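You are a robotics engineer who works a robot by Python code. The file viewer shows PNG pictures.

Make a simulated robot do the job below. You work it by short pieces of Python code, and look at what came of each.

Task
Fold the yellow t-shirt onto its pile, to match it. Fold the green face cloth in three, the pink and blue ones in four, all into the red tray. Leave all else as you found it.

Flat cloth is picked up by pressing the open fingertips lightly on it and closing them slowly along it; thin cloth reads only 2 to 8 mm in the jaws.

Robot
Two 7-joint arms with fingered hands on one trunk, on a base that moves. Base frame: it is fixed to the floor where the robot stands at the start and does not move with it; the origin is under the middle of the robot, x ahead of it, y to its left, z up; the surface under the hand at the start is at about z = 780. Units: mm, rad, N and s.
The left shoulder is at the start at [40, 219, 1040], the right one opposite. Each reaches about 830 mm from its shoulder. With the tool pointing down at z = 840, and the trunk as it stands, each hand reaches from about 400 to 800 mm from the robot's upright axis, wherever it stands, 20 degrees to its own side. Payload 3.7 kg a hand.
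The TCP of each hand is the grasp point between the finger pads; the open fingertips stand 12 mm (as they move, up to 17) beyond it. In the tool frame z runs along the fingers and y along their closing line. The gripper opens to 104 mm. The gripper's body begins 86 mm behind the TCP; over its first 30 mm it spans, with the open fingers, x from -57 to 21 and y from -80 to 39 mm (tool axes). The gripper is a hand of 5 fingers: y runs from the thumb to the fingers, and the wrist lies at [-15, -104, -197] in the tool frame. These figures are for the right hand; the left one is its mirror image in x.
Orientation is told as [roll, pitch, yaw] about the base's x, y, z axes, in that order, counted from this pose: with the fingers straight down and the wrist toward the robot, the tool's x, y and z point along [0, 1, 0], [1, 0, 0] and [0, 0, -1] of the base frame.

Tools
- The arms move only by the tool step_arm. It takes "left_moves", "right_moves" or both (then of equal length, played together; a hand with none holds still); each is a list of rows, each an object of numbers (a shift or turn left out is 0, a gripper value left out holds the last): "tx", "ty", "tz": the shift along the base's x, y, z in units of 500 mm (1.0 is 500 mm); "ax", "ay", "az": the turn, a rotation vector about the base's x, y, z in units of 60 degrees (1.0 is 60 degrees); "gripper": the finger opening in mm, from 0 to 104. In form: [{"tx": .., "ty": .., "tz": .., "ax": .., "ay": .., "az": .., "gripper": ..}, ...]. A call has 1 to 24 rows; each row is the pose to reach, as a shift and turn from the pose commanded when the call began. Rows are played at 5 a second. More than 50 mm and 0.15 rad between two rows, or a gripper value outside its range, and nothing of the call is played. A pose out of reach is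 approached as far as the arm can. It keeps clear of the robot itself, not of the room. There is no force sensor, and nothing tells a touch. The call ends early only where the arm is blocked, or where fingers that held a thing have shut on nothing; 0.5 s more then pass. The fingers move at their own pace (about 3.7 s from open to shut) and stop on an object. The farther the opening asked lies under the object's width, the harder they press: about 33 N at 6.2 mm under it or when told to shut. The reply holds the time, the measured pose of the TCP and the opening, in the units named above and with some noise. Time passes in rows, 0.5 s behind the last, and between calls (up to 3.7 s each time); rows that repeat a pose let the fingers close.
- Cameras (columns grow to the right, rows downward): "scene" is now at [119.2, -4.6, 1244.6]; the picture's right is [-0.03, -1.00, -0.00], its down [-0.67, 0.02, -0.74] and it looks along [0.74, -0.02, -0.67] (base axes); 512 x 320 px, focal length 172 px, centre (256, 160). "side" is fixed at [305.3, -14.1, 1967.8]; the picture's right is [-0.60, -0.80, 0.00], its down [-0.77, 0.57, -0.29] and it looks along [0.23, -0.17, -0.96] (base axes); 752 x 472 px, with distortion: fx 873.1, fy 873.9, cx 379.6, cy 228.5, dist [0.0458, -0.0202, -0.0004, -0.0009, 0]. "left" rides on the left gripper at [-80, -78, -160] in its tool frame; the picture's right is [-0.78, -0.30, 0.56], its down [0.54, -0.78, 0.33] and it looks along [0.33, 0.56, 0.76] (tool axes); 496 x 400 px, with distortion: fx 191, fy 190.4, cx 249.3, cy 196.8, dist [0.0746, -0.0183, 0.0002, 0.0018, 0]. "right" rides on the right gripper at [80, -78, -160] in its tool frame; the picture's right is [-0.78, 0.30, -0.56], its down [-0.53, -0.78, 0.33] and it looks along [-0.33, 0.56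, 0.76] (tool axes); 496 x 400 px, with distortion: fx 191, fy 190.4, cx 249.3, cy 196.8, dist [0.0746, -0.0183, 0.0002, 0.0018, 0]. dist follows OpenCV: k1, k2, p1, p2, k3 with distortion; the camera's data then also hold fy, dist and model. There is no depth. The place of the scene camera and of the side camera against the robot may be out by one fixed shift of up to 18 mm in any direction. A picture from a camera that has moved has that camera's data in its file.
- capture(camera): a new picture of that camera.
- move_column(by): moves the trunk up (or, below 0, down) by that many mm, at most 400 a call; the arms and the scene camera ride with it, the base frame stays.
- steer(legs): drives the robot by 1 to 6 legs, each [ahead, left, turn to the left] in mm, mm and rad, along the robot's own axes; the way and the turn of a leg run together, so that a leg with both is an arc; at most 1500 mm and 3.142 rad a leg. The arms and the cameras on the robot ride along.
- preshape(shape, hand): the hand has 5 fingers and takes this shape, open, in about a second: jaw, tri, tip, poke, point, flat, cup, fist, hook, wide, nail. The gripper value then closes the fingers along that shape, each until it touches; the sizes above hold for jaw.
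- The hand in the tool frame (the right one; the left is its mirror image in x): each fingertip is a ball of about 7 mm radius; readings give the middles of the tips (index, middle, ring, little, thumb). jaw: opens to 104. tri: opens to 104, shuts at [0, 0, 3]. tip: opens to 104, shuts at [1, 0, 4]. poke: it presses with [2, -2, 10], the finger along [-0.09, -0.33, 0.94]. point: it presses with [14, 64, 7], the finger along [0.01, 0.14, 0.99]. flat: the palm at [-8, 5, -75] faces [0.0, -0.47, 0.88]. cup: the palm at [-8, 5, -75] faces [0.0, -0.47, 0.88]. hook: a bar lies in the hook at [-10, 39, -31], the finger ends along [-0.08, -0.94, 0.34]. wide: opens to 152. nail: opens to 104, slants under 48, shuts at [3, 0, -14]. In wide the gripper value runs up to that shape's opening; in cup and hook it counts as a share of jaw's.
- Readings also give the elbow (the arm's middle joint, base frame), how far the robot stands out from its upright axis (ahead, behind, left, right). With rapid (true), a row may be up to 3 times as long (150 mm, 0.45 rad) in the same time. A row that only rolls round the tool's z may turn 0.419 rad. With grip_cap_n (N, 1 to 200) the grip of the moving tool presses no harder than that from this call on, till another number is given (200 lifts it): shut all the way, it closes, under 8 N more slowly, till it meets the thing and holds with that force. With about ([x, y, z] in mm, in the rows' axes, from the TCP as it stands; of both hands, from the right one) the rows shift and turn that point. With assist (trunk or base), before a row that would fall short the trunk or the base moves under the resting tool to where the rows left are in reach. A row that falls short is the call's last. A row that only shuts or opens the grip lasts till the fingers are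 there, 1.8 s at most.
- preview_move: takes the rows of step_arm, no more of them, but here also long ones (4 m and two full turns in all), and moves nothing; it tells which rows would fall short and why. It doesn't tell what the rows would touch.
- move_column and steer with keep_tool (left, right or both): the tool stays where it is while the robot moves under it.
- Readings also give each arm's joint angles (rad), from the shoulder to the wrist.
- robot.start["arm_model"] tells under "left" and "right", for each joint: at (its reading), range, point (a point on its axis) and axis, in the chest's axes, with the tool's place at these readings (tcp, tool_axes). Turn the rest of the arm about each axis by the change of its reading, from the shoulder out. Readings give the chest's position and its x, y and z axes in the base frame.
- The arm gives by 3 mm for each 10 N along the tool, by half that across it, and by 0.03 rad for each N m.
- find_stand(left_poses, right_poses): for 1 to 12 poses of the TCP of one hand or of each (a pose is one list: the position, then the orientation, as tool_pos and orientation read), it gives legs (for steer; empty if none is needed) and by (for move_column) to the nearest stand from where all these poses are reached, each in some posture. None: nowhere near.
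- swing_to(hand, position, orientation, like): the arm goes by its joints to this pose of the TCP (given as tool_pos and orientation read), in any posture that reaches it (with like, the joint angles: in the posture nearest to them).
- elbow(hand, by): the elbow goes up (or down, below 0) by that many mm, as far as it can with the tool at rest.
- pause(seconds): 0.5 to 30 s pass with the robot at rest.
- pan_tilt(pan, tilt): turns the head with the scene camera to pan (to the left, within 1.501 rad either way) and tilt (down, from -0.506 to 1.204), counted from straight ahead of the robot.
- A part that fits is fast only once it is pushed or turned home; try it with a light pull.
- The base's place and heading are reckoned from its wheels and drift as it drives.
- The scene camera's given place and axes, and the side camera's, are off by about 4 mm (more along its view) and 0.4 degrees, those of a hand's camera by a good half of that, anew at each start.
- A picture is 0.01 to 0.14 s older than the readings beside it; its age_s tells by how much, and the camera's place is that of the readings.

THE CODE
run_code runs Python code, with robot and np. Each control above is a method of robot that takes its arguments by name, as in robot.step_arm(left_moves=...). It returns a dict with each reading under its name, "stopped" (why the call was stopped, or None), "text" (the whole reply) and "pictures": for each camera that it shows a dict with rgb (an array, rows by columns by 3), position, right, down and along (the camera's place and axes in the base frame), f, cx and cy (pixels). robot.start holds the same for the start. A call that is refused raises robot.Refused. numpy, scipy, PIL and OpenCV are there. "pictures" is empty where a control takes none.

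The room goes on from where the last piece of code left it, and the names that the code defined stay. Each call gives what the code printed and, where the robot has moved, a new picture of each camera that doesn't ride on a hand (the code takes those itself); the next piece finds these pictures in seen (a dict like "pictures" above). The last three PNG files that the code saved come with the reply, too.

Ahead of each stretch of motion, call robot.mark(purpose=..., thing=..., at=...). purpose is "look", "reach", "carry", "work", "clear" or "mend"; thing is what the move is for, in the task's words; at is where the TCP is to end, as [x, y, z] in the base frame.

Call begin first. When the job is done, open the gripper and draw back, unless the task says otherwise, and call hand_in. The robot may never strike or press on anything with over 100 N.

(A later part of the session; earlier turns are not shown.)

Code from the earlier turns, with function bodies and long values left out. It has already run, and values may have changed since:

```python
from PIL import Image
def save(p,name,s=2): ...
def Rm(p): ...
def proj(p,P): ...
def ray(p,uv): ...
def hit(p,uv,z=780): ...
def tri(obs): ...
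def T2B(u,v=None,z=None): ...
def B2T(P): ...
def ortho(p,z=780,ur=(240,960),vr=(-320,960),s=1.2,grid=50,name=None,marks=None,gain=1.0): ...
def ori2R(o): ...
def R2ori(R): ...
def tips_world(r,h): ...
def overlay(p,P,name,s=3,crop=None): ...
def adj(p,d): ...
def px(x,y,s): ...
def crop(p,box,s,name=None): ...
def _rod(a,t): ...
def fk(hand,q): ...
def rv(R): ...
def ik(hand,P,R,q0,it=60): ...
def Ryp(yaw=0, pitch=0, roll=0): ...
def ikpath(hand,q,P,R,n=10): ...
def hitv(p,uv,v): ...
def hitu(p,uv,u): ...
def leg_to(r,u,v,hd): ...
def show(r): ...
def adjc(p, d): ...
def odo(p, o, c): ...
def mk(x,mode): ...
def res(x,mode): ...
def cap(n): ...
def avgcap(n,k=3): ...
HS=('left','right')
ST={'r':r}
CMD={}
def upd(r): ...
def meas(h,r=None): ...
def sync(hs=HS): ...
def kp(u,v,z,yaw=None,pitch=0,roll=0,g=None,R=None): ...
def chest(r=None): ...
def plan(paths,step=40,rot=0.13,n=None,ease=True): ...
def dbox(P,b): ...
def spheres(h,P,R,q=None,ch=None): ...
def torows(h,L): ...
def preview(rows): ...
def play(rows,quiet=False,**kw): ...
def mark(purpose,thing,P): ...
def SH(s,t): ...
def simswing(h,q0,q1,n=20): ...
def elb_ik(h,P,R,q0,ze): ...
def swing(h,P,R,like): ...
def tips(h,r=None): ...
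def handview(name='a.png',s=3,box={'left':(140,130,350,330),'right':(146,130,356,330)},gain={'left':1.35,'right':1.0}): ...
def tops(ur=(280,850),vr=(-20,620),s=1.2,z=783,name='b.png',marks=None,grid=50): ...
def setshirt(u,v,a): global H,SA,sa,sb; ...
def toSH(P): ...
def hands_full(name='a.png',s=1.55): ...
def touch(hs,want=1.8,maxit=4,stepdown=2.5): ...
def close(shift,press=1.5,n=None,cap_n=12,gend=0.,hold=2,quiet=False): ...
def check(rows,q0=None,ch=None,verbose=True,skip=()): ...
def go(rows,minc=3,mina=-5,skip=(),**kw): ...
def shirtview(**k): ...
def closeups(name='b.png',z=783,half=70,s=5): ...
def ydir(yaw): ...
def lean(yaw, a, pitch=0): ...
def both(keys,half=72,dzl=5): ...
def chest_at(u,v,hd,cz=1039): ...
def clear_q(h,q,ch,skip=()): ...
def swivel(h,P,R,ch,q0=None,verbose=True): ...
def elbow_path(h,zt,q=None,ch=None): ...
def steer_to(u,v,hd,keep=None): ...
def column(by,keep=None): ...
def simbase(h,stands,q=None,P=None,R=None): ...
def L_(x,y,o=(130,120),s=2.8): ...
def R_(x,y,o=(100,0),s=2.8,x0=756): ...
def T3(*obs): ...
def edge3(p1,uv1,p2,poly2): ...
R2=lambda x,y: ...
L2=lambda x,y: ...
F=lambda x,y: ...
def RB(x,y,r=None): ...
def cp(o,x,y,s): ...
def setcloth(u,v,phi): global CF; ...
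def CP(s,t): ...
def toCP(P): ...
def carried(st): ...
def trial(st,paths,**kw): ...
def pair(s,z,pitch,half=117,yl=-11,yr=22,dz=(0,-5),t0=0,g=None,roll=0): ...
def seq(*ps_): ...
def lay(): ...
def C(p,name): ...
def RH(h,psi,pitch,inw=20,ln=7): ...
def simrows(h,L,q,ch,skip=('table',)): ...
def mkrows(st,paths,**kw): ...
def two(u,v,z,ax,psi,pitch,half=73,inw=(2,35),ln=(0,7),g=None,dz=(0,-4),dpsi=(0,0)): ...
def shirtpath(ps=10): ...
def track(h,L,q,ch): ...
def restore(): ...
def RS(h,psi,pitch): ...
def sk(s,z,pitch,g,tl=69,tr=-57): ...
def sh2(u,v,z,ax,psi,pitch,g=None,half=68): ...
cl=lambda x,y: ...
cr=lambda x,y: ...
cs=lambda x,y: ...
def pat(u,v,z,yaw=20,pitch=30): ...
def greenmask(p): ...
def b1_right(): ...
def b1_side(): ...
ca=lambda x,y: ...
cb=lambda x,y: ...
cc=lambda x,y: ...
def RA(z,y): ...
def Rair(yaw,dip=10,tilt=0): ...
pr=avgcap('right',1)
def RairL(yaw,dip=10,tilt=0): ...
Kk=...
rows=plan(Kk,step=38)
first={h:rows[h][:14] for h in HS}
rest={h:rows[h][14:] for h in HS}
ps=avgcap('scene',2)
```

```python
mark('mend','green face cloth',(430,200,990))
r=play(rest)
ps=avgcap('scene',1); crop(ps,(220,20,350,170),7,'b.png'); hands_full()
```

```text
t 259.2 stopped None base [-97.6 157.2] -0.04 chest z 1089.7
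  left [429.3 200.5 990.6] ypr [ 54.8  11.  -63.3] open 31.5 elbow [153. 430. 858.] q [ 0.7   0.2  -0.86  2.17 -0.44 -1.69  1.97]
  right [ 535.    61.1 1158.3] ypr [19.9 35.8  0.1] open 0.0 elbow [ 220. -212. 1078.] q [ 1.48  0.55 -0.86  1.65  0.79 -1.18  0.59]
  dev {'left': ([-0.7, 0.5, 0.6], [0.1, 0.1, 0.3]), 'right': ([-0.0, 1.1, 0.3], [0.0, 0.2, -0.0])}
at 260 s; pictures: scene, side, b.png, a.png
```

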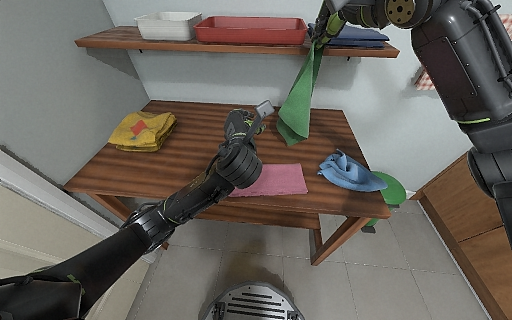

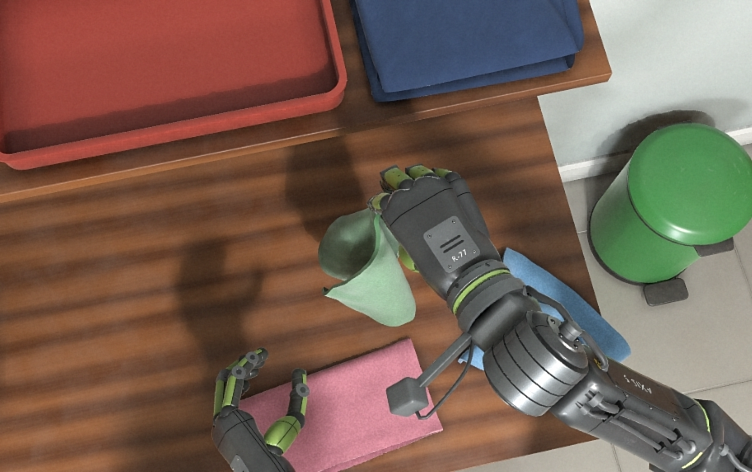

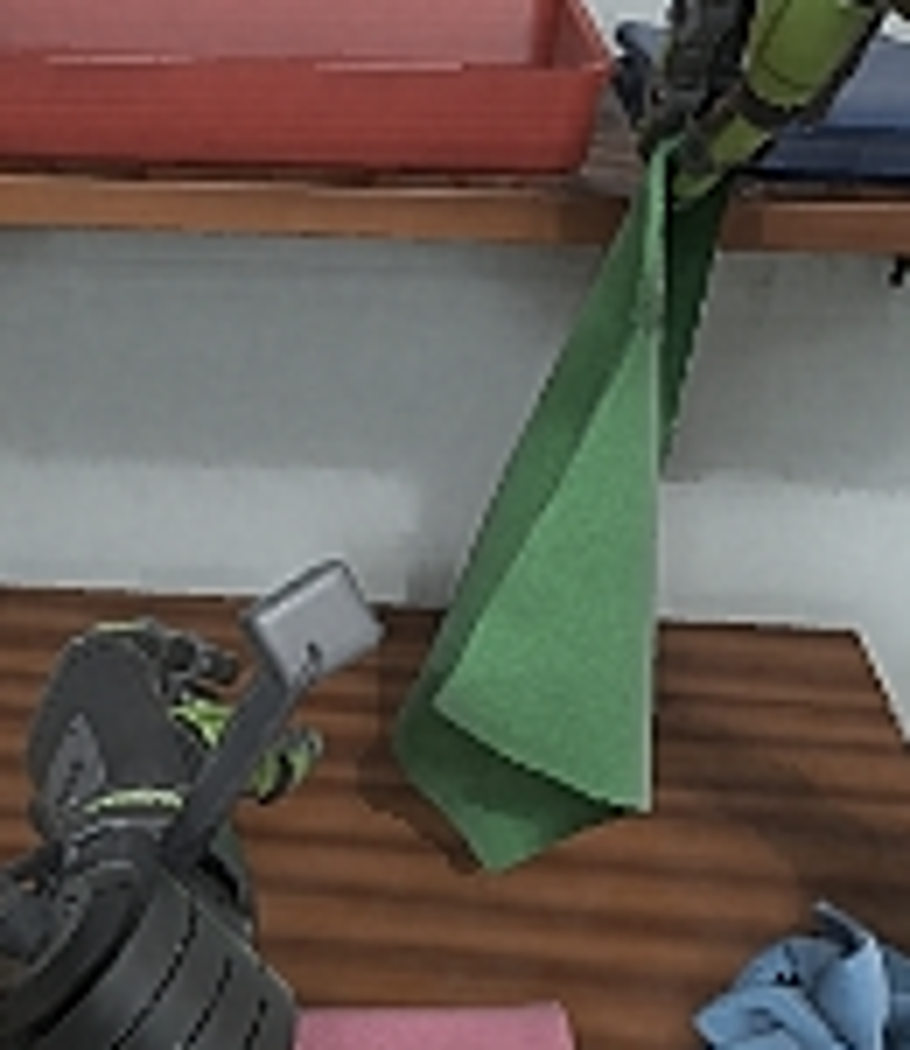

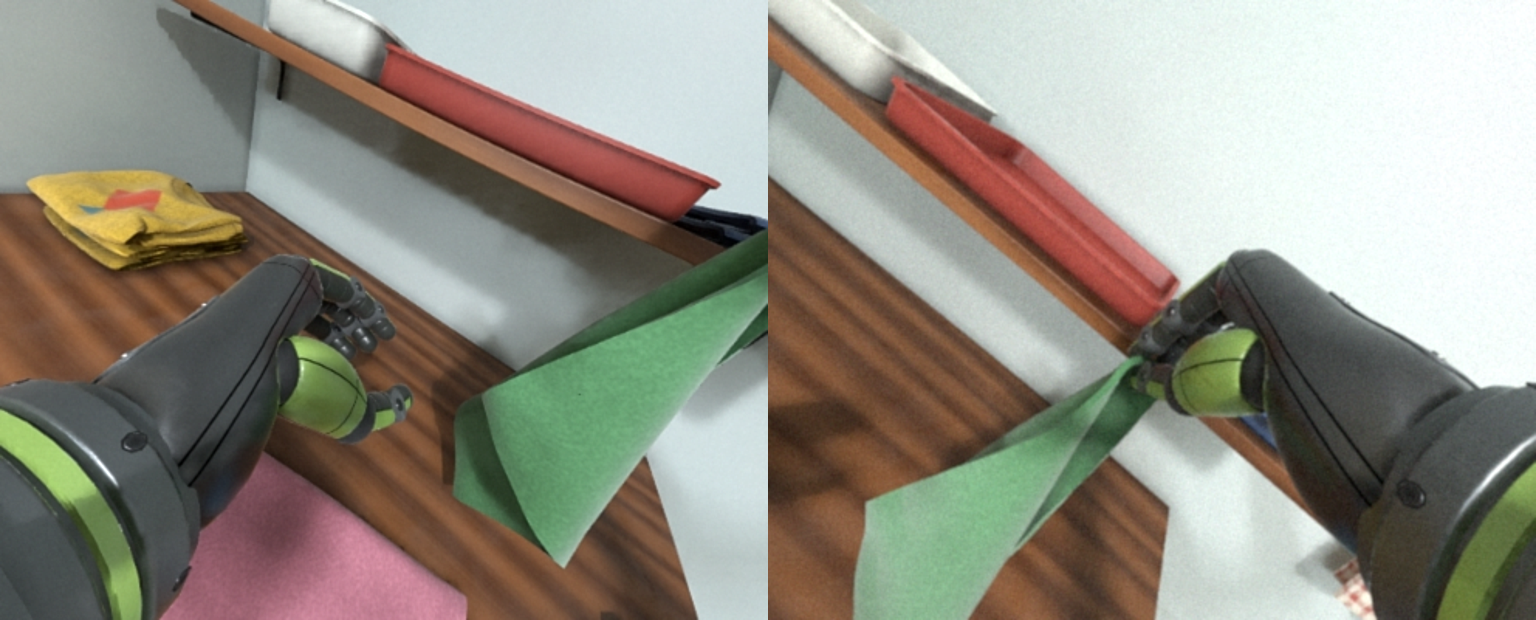

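```python
for i in range(3):
    pl=cap('left'); pd=cap('side')
pl=avgcap('left',2); pr=avgcap('right',2); ps=avgcap('scene',2); pd=avgcap('side',2)
def sub(p,box,s): return np.array(Image.fromarray(p['rgb'][box[1]:box[3],box[0]:box[2]]).resize(((box[2]-box[0])*s,(box[3]-box[1])*s),Image.BICUBIC))
Image.fromarray(np.hstack([sub(pl,(275,200,425,380),5),sub(pd,(305,230,425,330),9)])).save('a.png')
Image.fromarray(np.hstack([sub(pr,(40,250,190,400),6),sub(ps,(265,60,325,150),10)])).save('b.png')
```

```text
at 266 s; pictures: a.png, b.png
```

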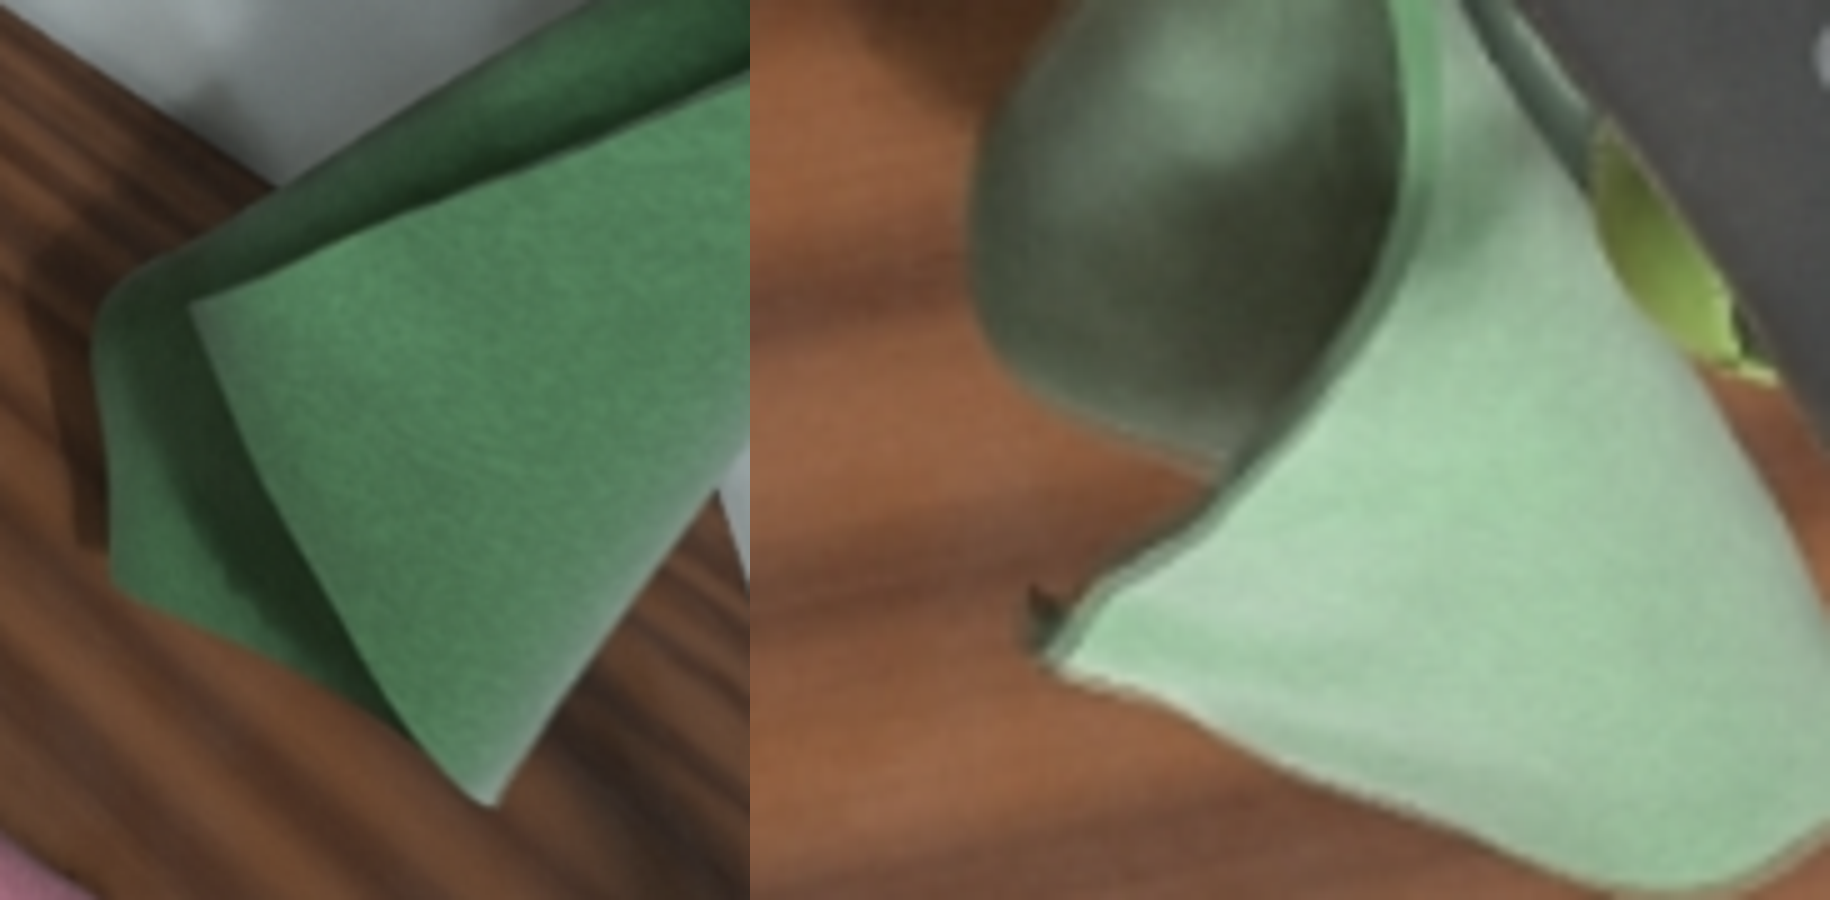

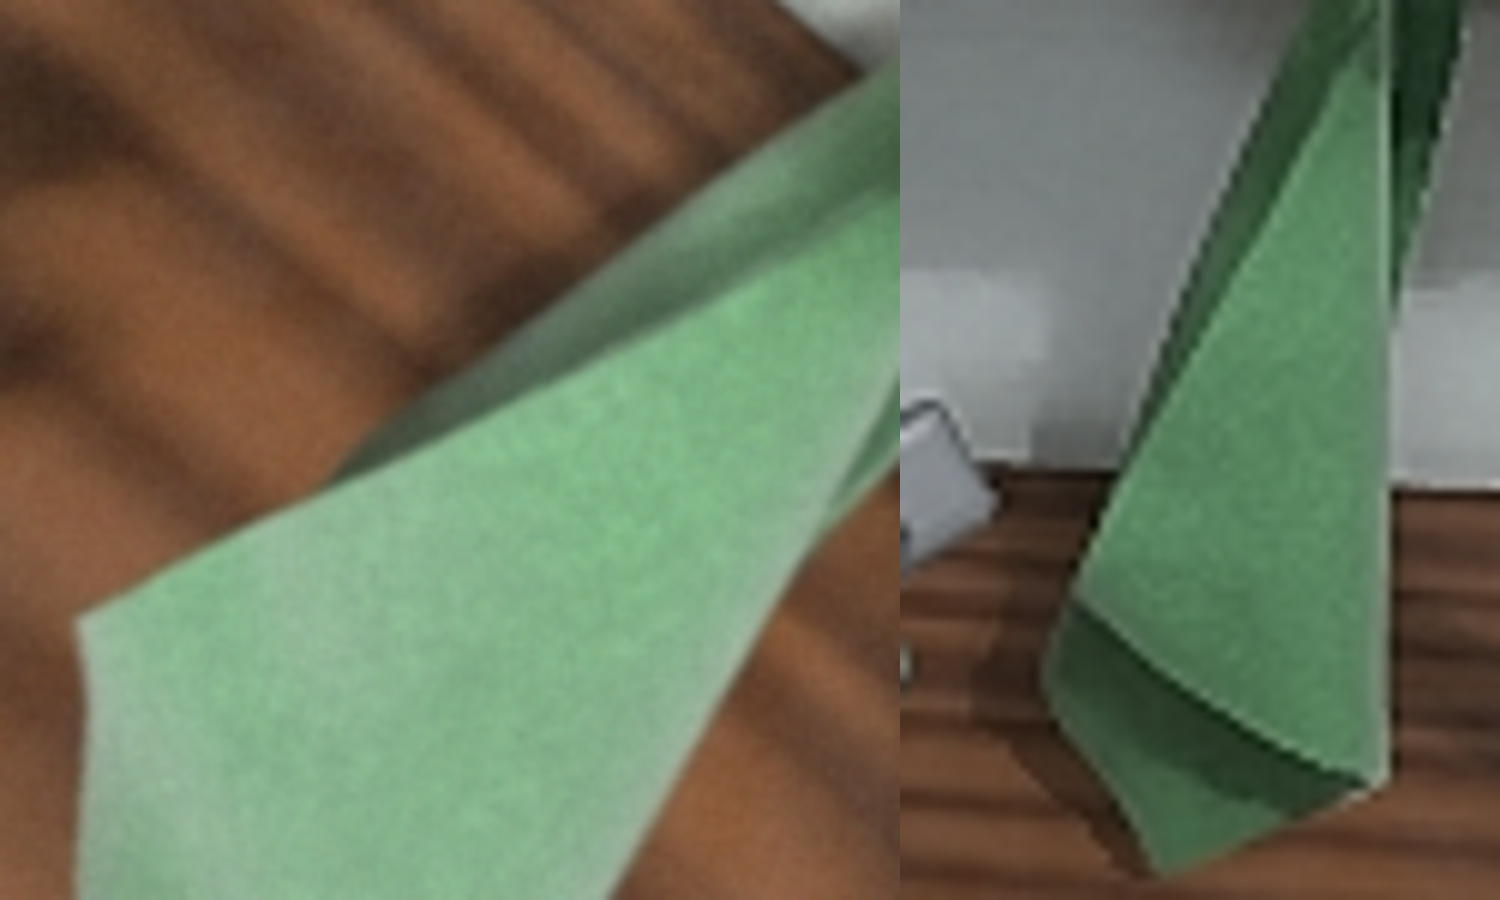

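```python
cl=lambda x,y: cp((275,200),x,y,5); cd=lambda x,y: cp((305,230),x-750,y,9); cr=lambda x,y: cp((40,250),x,y,6); cs=lambda x,y: cp((265,60),x-900,y,10)
print('A',T3((pl,cl(190,305)),(pd,cd(1055,665)),(pr,cr(75,622)),(ps,cs(1075,595))),'left+side',T3((pl,cl(190,305)),(pd,cd(1055,665))),'left+scene',T3((pl,cl(190,305)),(ps,cs(1075,595))))
print('fold end',T3((pl,cl(492,805)),(pd,cd(1700,890)),(ps,cs(1378,790))))
print('bottom',T3((pl,cl(115,590)),(pd,cd(1035,588)),(ps,cs(1165,880))))
print('far lobe',T3((pl,cl(92,340)),(pd,cd(968,250)),(ps,cs(1042,680))))
ims=[]
for i in range(6): ims.append(sub(cap('side'),(310,270,370,320),5))
Image.fromarray(np.hstack(ims)).save('a.png')
```

```text
A (array([489.6, 124.7, 960.3]), [3.3, 7.9, 8.4, 1.3]) left+side (array([496.8, 122. , 957.8]), [2.8, 2.8]) left+scene (array([508.5, 122.2, 948.2]), [1.6, 1.6])
fold end (array([452.9,  33.5, 927.6]), [6.4, 8.9, 10.5])
bottom (array([526.3,  89.5, 821.1]), [14.7, 32.8, 20.3])
far lobe (array([579.2, 121.9, 858.8]), [1.8, 1.7, 3.3])
at 267 s; pictures: a.png
```

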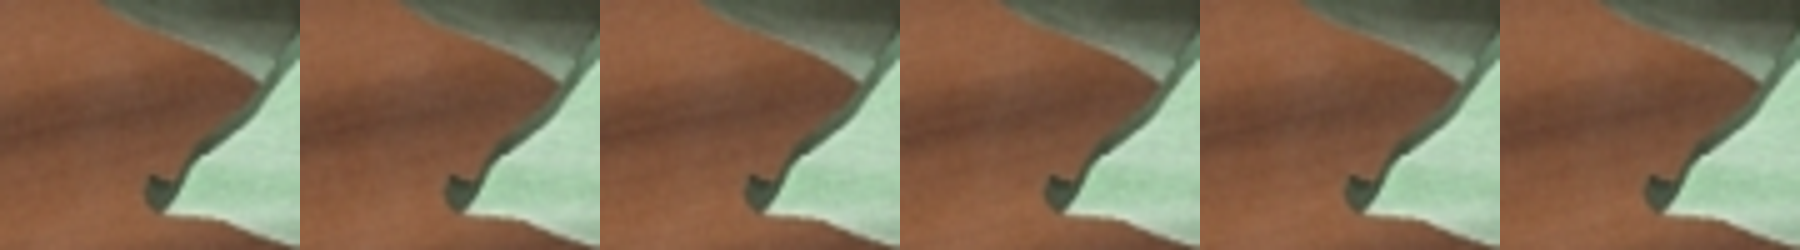

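```python
upd(robot.pause(seconds=6))
ims=[]
for i in range(3):
    ims.append(sub(cap('side'),(305,260,385,330),6))
    if i<2: upd(robot.pause(seconds=0.5))
Image.fromarray(np.hstack(ims)).save('a.png')
```

```text
at 275 s; pictures: scene, side, a.png
```

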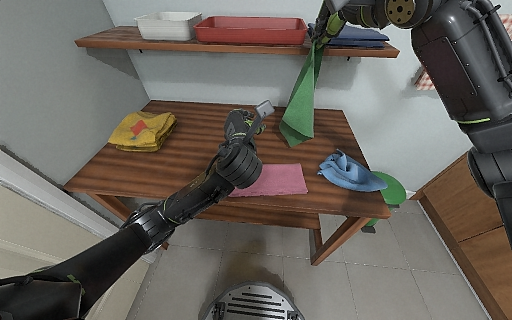

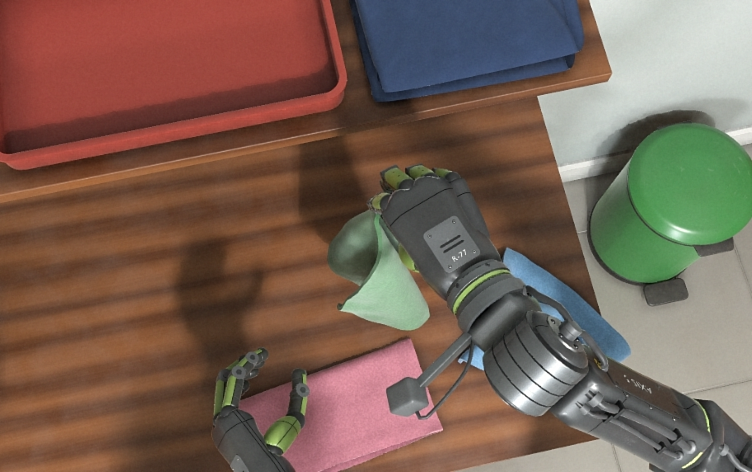

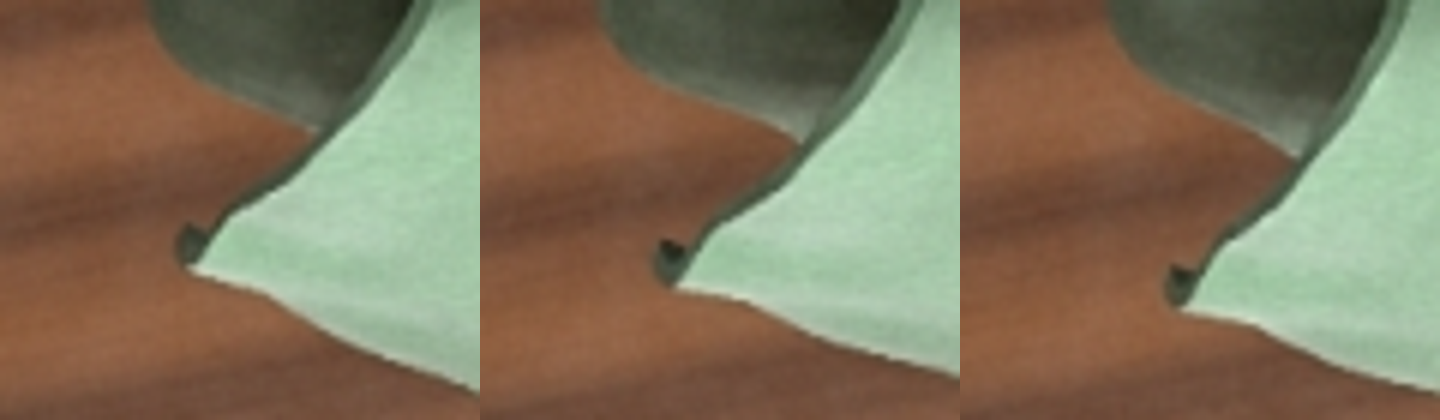

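```python
RgL=RairL(-88,16,-10); PgL=np.array([493,104,967.])
rows=plan({'left':[kp(*(PgL-RgL[:,2]*50),R=RgL,g=40)]},step=30)
mark('reach','green face cloth',PgL)
r=go(rows)
pl=cap('left'); pd=cap('side'); ps=cap('scene')
Image.fromarray(np.hstack([sub(pl,(180,140,360,320),5),sub(pd,(280,245,400,345),9)])).save('a.png')
tw=tips_world(ST['r'],'left'); print(B2T(tw).round(1)); print(((proj(pd,tw)-(280,245)+.5)*9+(900,0)).round())
```

```text
left 8 rows; ik err 0.1 margin 0.35 j 4 q [ 0.86  0.44 -0.66  1.66  1.04 -0.82  1.38] elbow [174. 504. 910.] {}
between arms 119 ('cam', 'cam', 0)
t 277.7 stopped None base [-97.6 157.2] -0.04 chest z 1088.5
  left [490.4 152.7 980.8] ypr [  4.8  -9.3 -73.7] open 39.5 elbow [172. 503. 907.] q [ 0.85  0.43 -0.65  1.68  1.03 -0.84  1.39]
  right [ 535.    61.6 1158.8] ypr [19.9 35.8  0. ] open 0.0 elbow [ 220. -212. 1078.] q [ 1.48  0.55 -0.86  1.65  0.8  -1.18  0.59]
  dev {'left': ([-0.9, 0.6, 0.0], [0.1, 0.2, 0.1])}
[[518.2 149.4 980.8]
 [514.4 154.9 965.3]
 [511.8 161.7 949.4]
 [511.9 178.8 938.6]
 [464.3 147.3 982.4]]
[[1155.  375.]
 [1128.  438.]
 [1091.  495.]
 [ 970.  538.]
 [1251.  781.]]
at 278 s; pictures: scene, side, a.png
```

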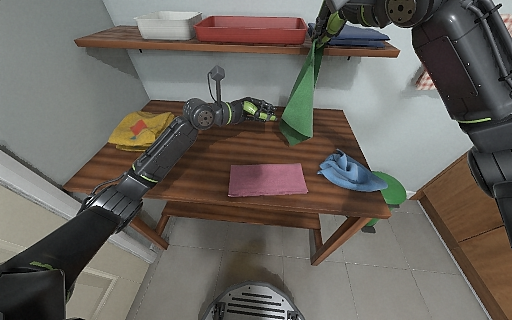

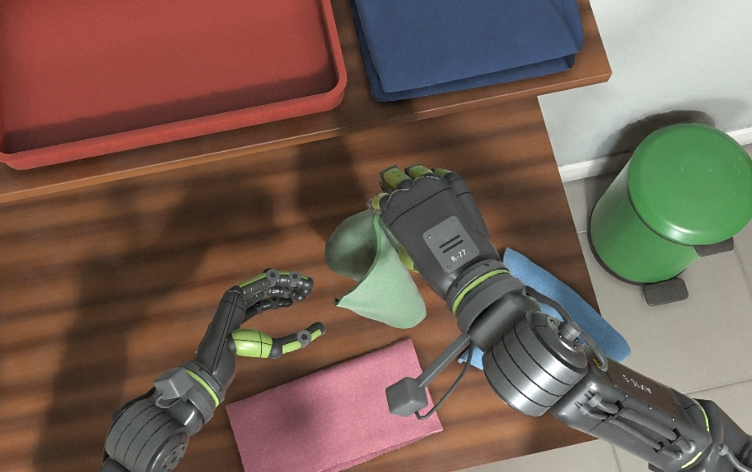

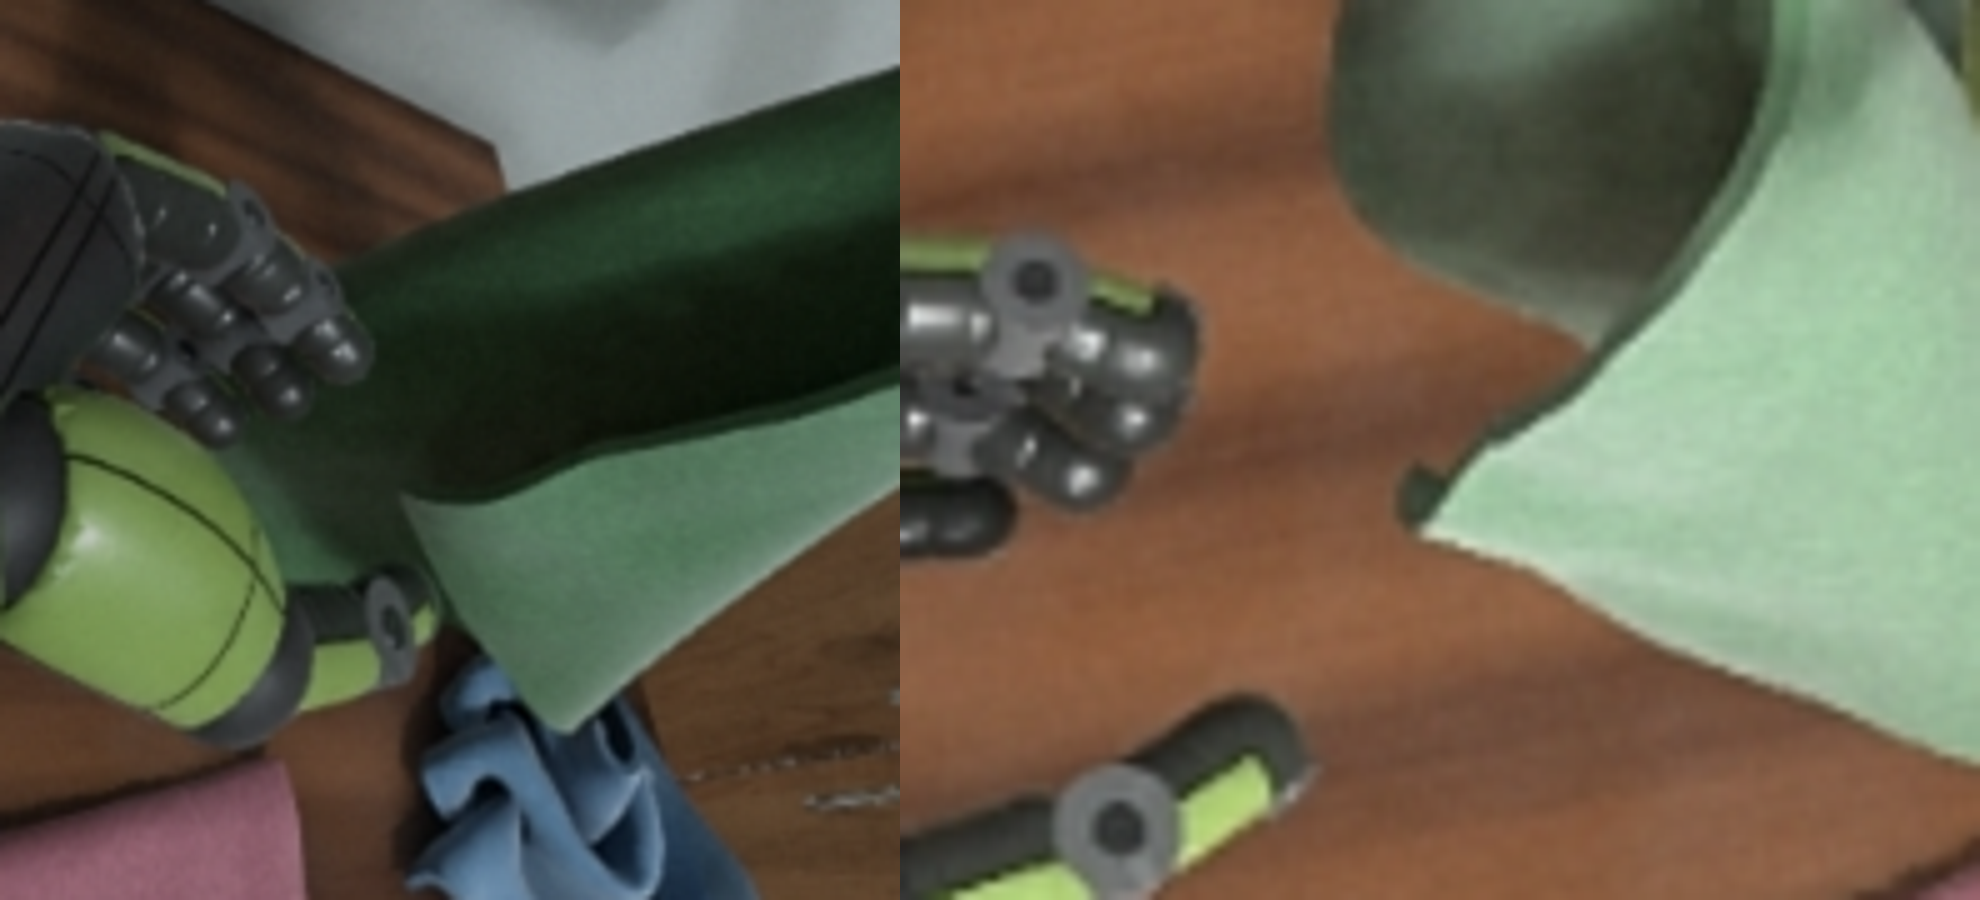

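```python
Aa,e=T3((pl,cp((180,140),403,492,5)),(pd,cp((280,245),1415-900+3,490+27,9))); print(Aa,e)
print('edge pts',T3((pl,cp((180,140),495,497,5)),(pd,cp((280,245),1440-900+3,510+27,9))),T3((pl,cp((180,140),600,452,5)),(pd,cp((280,245),1495-900+3,445+27,9))))
print('in tool',(RgL.T@(Aa-PgL)).round(1))
```

```text
[496.4 120.4 962.1] [0.7, 0.7]
edge pts (array([487.7, 117.5, 986.1]), [1.1, 1.1]) (array([ 490. ,  109.4, 1008.9]), [0.5, 0.5])
in tool [  8.4   5.4 -14.3]
at 278 s; pictures: none, as the robot has not moved
```

```python
rows=plan({'left':[kp(490,128,981,R=RgL,g=38),kp(489,103,975,R=RgL,g=30)]},step=[14,10])
r=go(rows,quiet=True)
r=close({'left':0},press=None)
pl=cap('left'); pd=cap('side'); ps=cap('scene')
Image.fromarray(np.hstack([sub(pl,(180,140,360,320),5),sub(pd,(280,245,400,345),9)])).save('a.png')
print(np.linalg.norm(CMD['left'][0]-CMD['right'][0]))
```

```text
left 5 rows; ik err 0.2 margin 0.72 j 2 q [ 0.86  0.32 -0.7   1.63  0.89 -0.83  1.47] elbow [185. 467. 900.] {}
between arms 149 ('cam', 'cam', 4)
t 286.7 stopped None base [-97.6 157.2] -0.04 chest z 1088.5
  left [488.9 103.3 975.3] ypr [  4.9  -9.2 -73.7] open 8.0 elbow [183. 466. 900.] q [ 0.86  0.32 -0.69  1.65  0.88 -0.84  1.48]
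  right [ 535.    61.4 1158.7] ypr [19.9 35.8  0. ] open 0.0 elbow [ 220. -212. 1078.] q [ 1.48  0.55 -0.86  1.65  0.8  -1.18  0.59]
  dev {'left': ([-0.1, 0.3, 0.3], [0.1, 0.1, 0.2])}
left opening 8.0 [[-4.5, 10.6, 4.2], [10.8, 11.2, 3.3], [28.1, 5.1, 0.1], [42.8, 9.9, -12.1], [-0.9, -5.0, 0.8]]
193.5303593754737
at 287 s; pictures: scene, side, a.png
```

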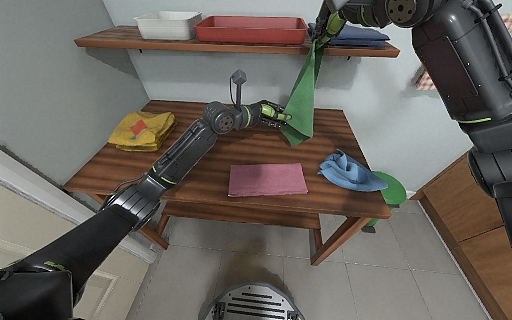

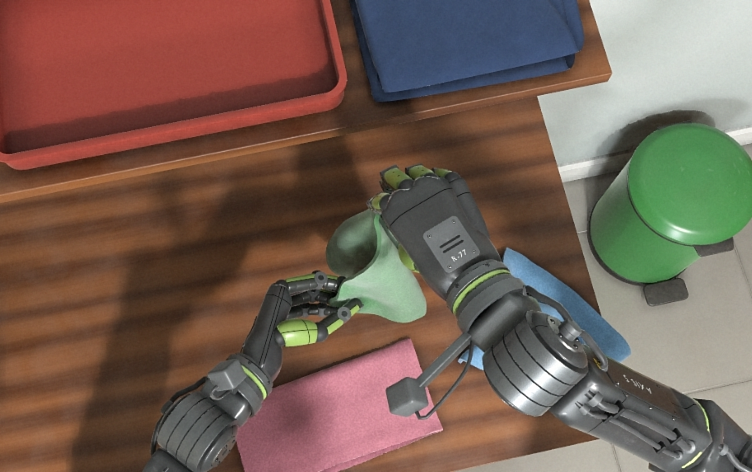

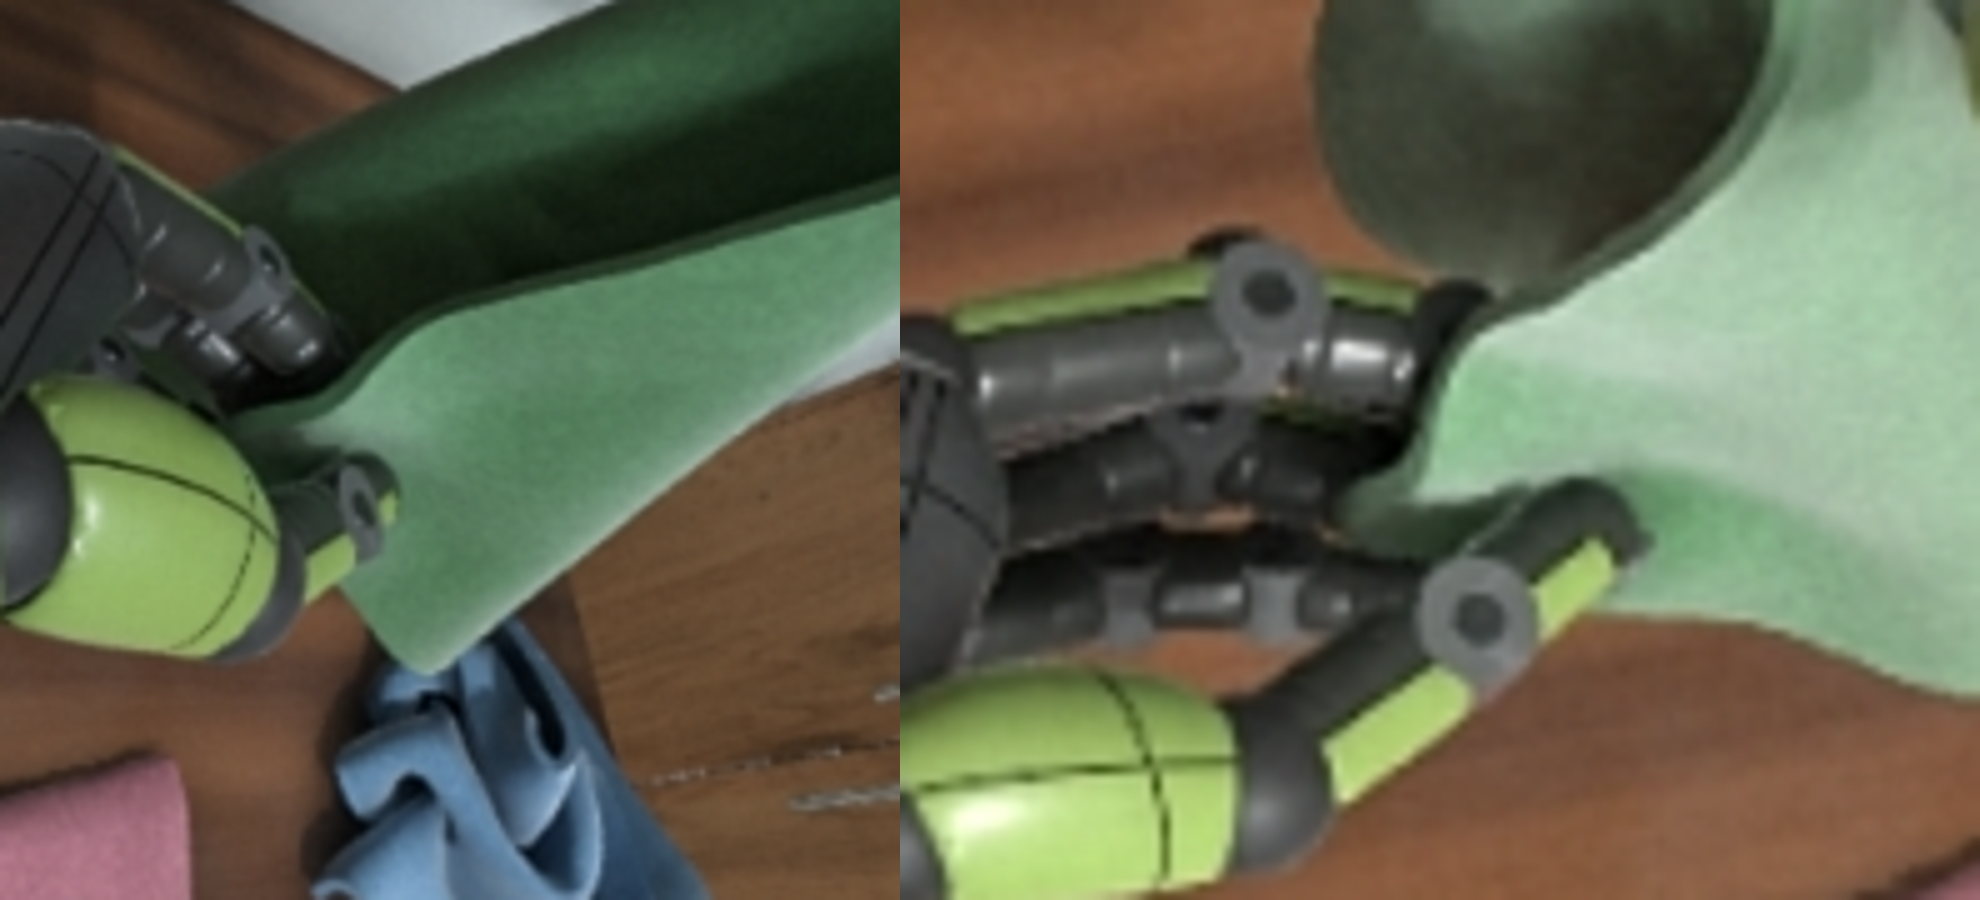

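```python
Kk={'left':[kp(465,175,1020,R=RairL(-66,45,-5)),kp(420,270,1088,-16,22)],'right':[kp(490,60,1135,20,30),kp(420,67,1083,20,22)]}
rows=plan(Kk,step=34); print([round(float(np.linalg.norm(a[0]-b[0]))) for a,b in zip(rows['left'],rows['right'])])
mark('carry','green face cloth',(420,168,1085))
r=go(rows)
ps=avgcap('scene',1); crop(ps,(200,40,340,190),7,'b.png'); hands_full()
```

```text
[184, 176, 170, 166, 164, 164, 166, 170, 175, 181, 187, 195, 203]
left 13 rows; ik err 0.1 margin 0.43 j 6 q [ 1.43  0.67 -0.87  2.05  0.89 -1.55  0.85] elbow [ 201.  566. 1065.] {}
right 13 rows; ik err 0.2 margin 0.47 j 4 q [ 1.42  0.66 -0.88  2.04  0.91 -1.49  0.81] elbow [ 202. -240. 1062.] {}
between arms 61 ('cam', 'cam', 8)
t 289.9 stopped None base [-97.6 157.2] -0.04 chest z 1089.5
  left [ 419.7  270.3 1088.6] ypr [-16.   21.9   0. ] open 5.7 elbow [ 198.  566. 1067.] q [ 1.43  0.67 -0.87  2.05  0.89 -1.55  0.85]
  right [ 419.7   69.2 1084.1] ypr [20.  21.9 -0.3] open 0.0 elbow [ 202. -239. 1065.] q [ 1.43  0.65 -0.88  2.04  0.91 -1.5   0.81]
  dev {'left': ([-0.3, 0.3, 0.6], [0.0, 0.1, -0.0]), 'right': ([-0.3, 2.2, 1.1], [-0.3, -0.0, -0.1])}
at 291 s; pictures: scene, side, b.png, a.png
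```

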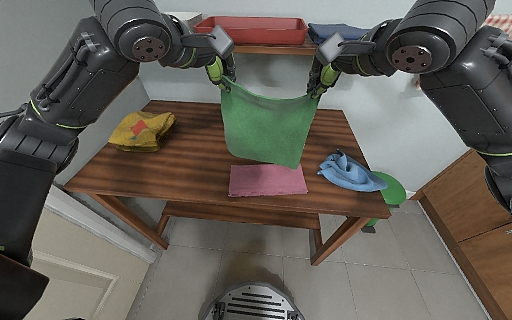

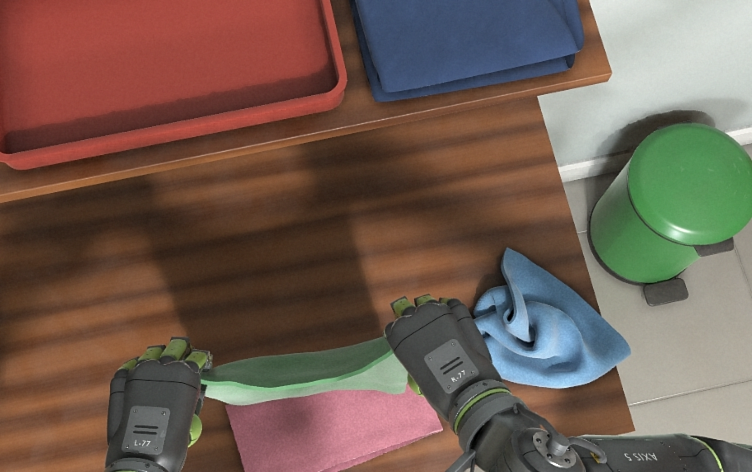

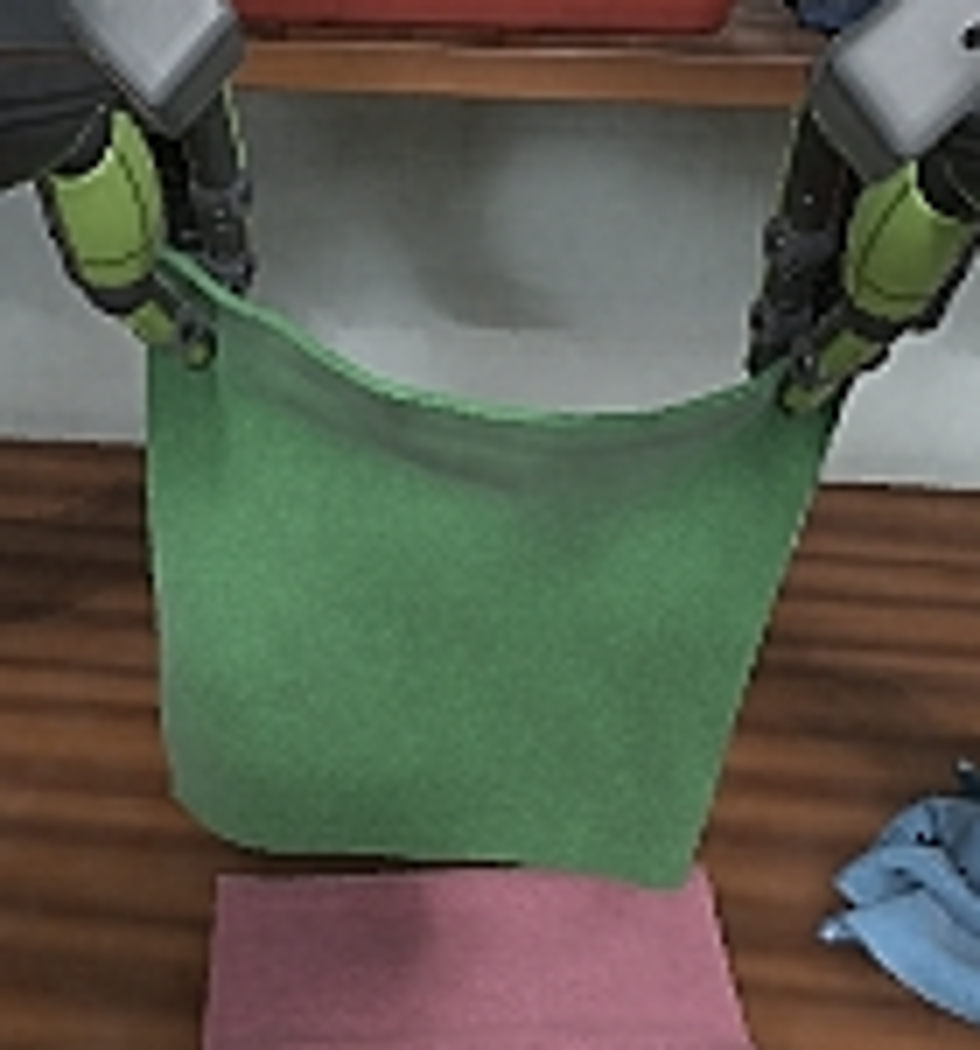

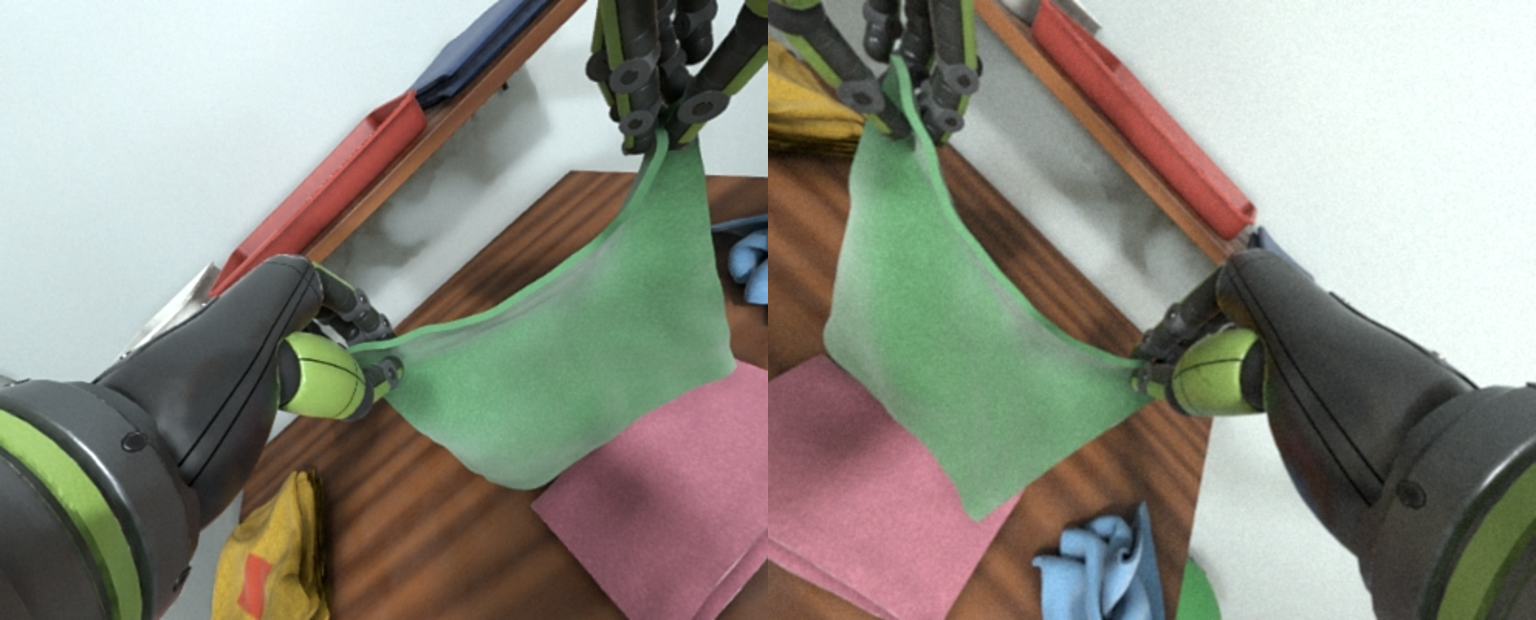

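```python
pl=cap('left'); pr=cap('right'); ps=cap('scene')
Image.fromarray(np.hstack([sub(pl,(220,70,496,330),4),sub(pr,(20,20,270,350),4)[:1040]])).save('a.png')
Image.fromarray(sub(ps,(210,70,330,180),9)).save('b.png')
def gp(s,z,pitch,yl=-14,yr=22,half=104,t0=0,g=None,dz=(0,3)): return pair(s,z,pitch,half=half,yl=yl,yr=yr,dz=dz,t0=t0,g=g)
setcloth(0,437,0)
for st in [(-150,275,12),(-140,255,18),(-160,290,8)]:
    print(st,{h:v[0].round() for h,v in carried(st)[0].items()})
    rows_,c_=trial(st,seq(gp(270,1045,12),gp(252,1000,6),gp(258,955,6),gp(330,920,12),gp(440,858,14),gp(560,825,12),gp(505,850,20),gp(440,800,35)))
```

```text
(-150, 275, 12) {'left': array([ 335.,  489., 1089.]), 'right': array([ 377.,  290., 1084.])}
left 18 rows; ik err 0.1 margin 0.31 j 4 q [ 0.7   0.67 -0.88  1.57  0.43 -0.41  0.52] elbow [-21. 715. 900.] {'leftwall': (-6, 'elbow', 4), 'handle': (-30, 'elbow', 1)}
right 18 rows; ik err 0.2 margin 0.07 j 6 q [ 0.92  0.58 -1.35  1.79 -0.21 -1.    1.41] elbow [186. -38. 927.] {}
between arms 55 ('cam', 'cam', 4)
(-140, 255, 18) {'left': array([ 320.,  518., 1089.]), 'right': array([ 383.,  325., 1084.])}
left 18 rows; ik err 0.1 margin 0.26 j 4 q [ 0.8   0.6  -0.99  1.48  0.58 -0.35  0.4 ] elbow [-27. 697. 909.] {'leftwall': (15, 'elbow', 4), 'handle': (-7, 'elbow', 0)}
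right 18 rows; ik err 0.2 margin 0.1 j 6 q [ 1.04  0.67 -1.54  1.87 -0.21 -1.14  1.6 ] elbow [238. -43. 960.] {}
between arms 55 ('cam', 'cam', 4)
(-160, 290, 8) {'left': array([ 339.,  470., 1089.]), 'right': array([ 367.,  269., 1084.])}
left 19 rows; ik err 0.1 margin 0.28 j 4 q [ 0.66  0.71 -0.84  1.61  0.33 -0.44  0.63] elbow [-14. 729. 899.] {'leftwall': (-18, 'elbow', 5), 'handle': (-36, 'elbow', 2)}
right 19 rows; ik err 0.2 margin 0.11 j 6 q [ 0.88  0.52 -1.27  1.72 -0.18 -0.91  1.3 ] elbow [152. -28. 913.] {}
between arms 55 ('cam', 'cam', 4)
at 293 s; pictures: b.png
```

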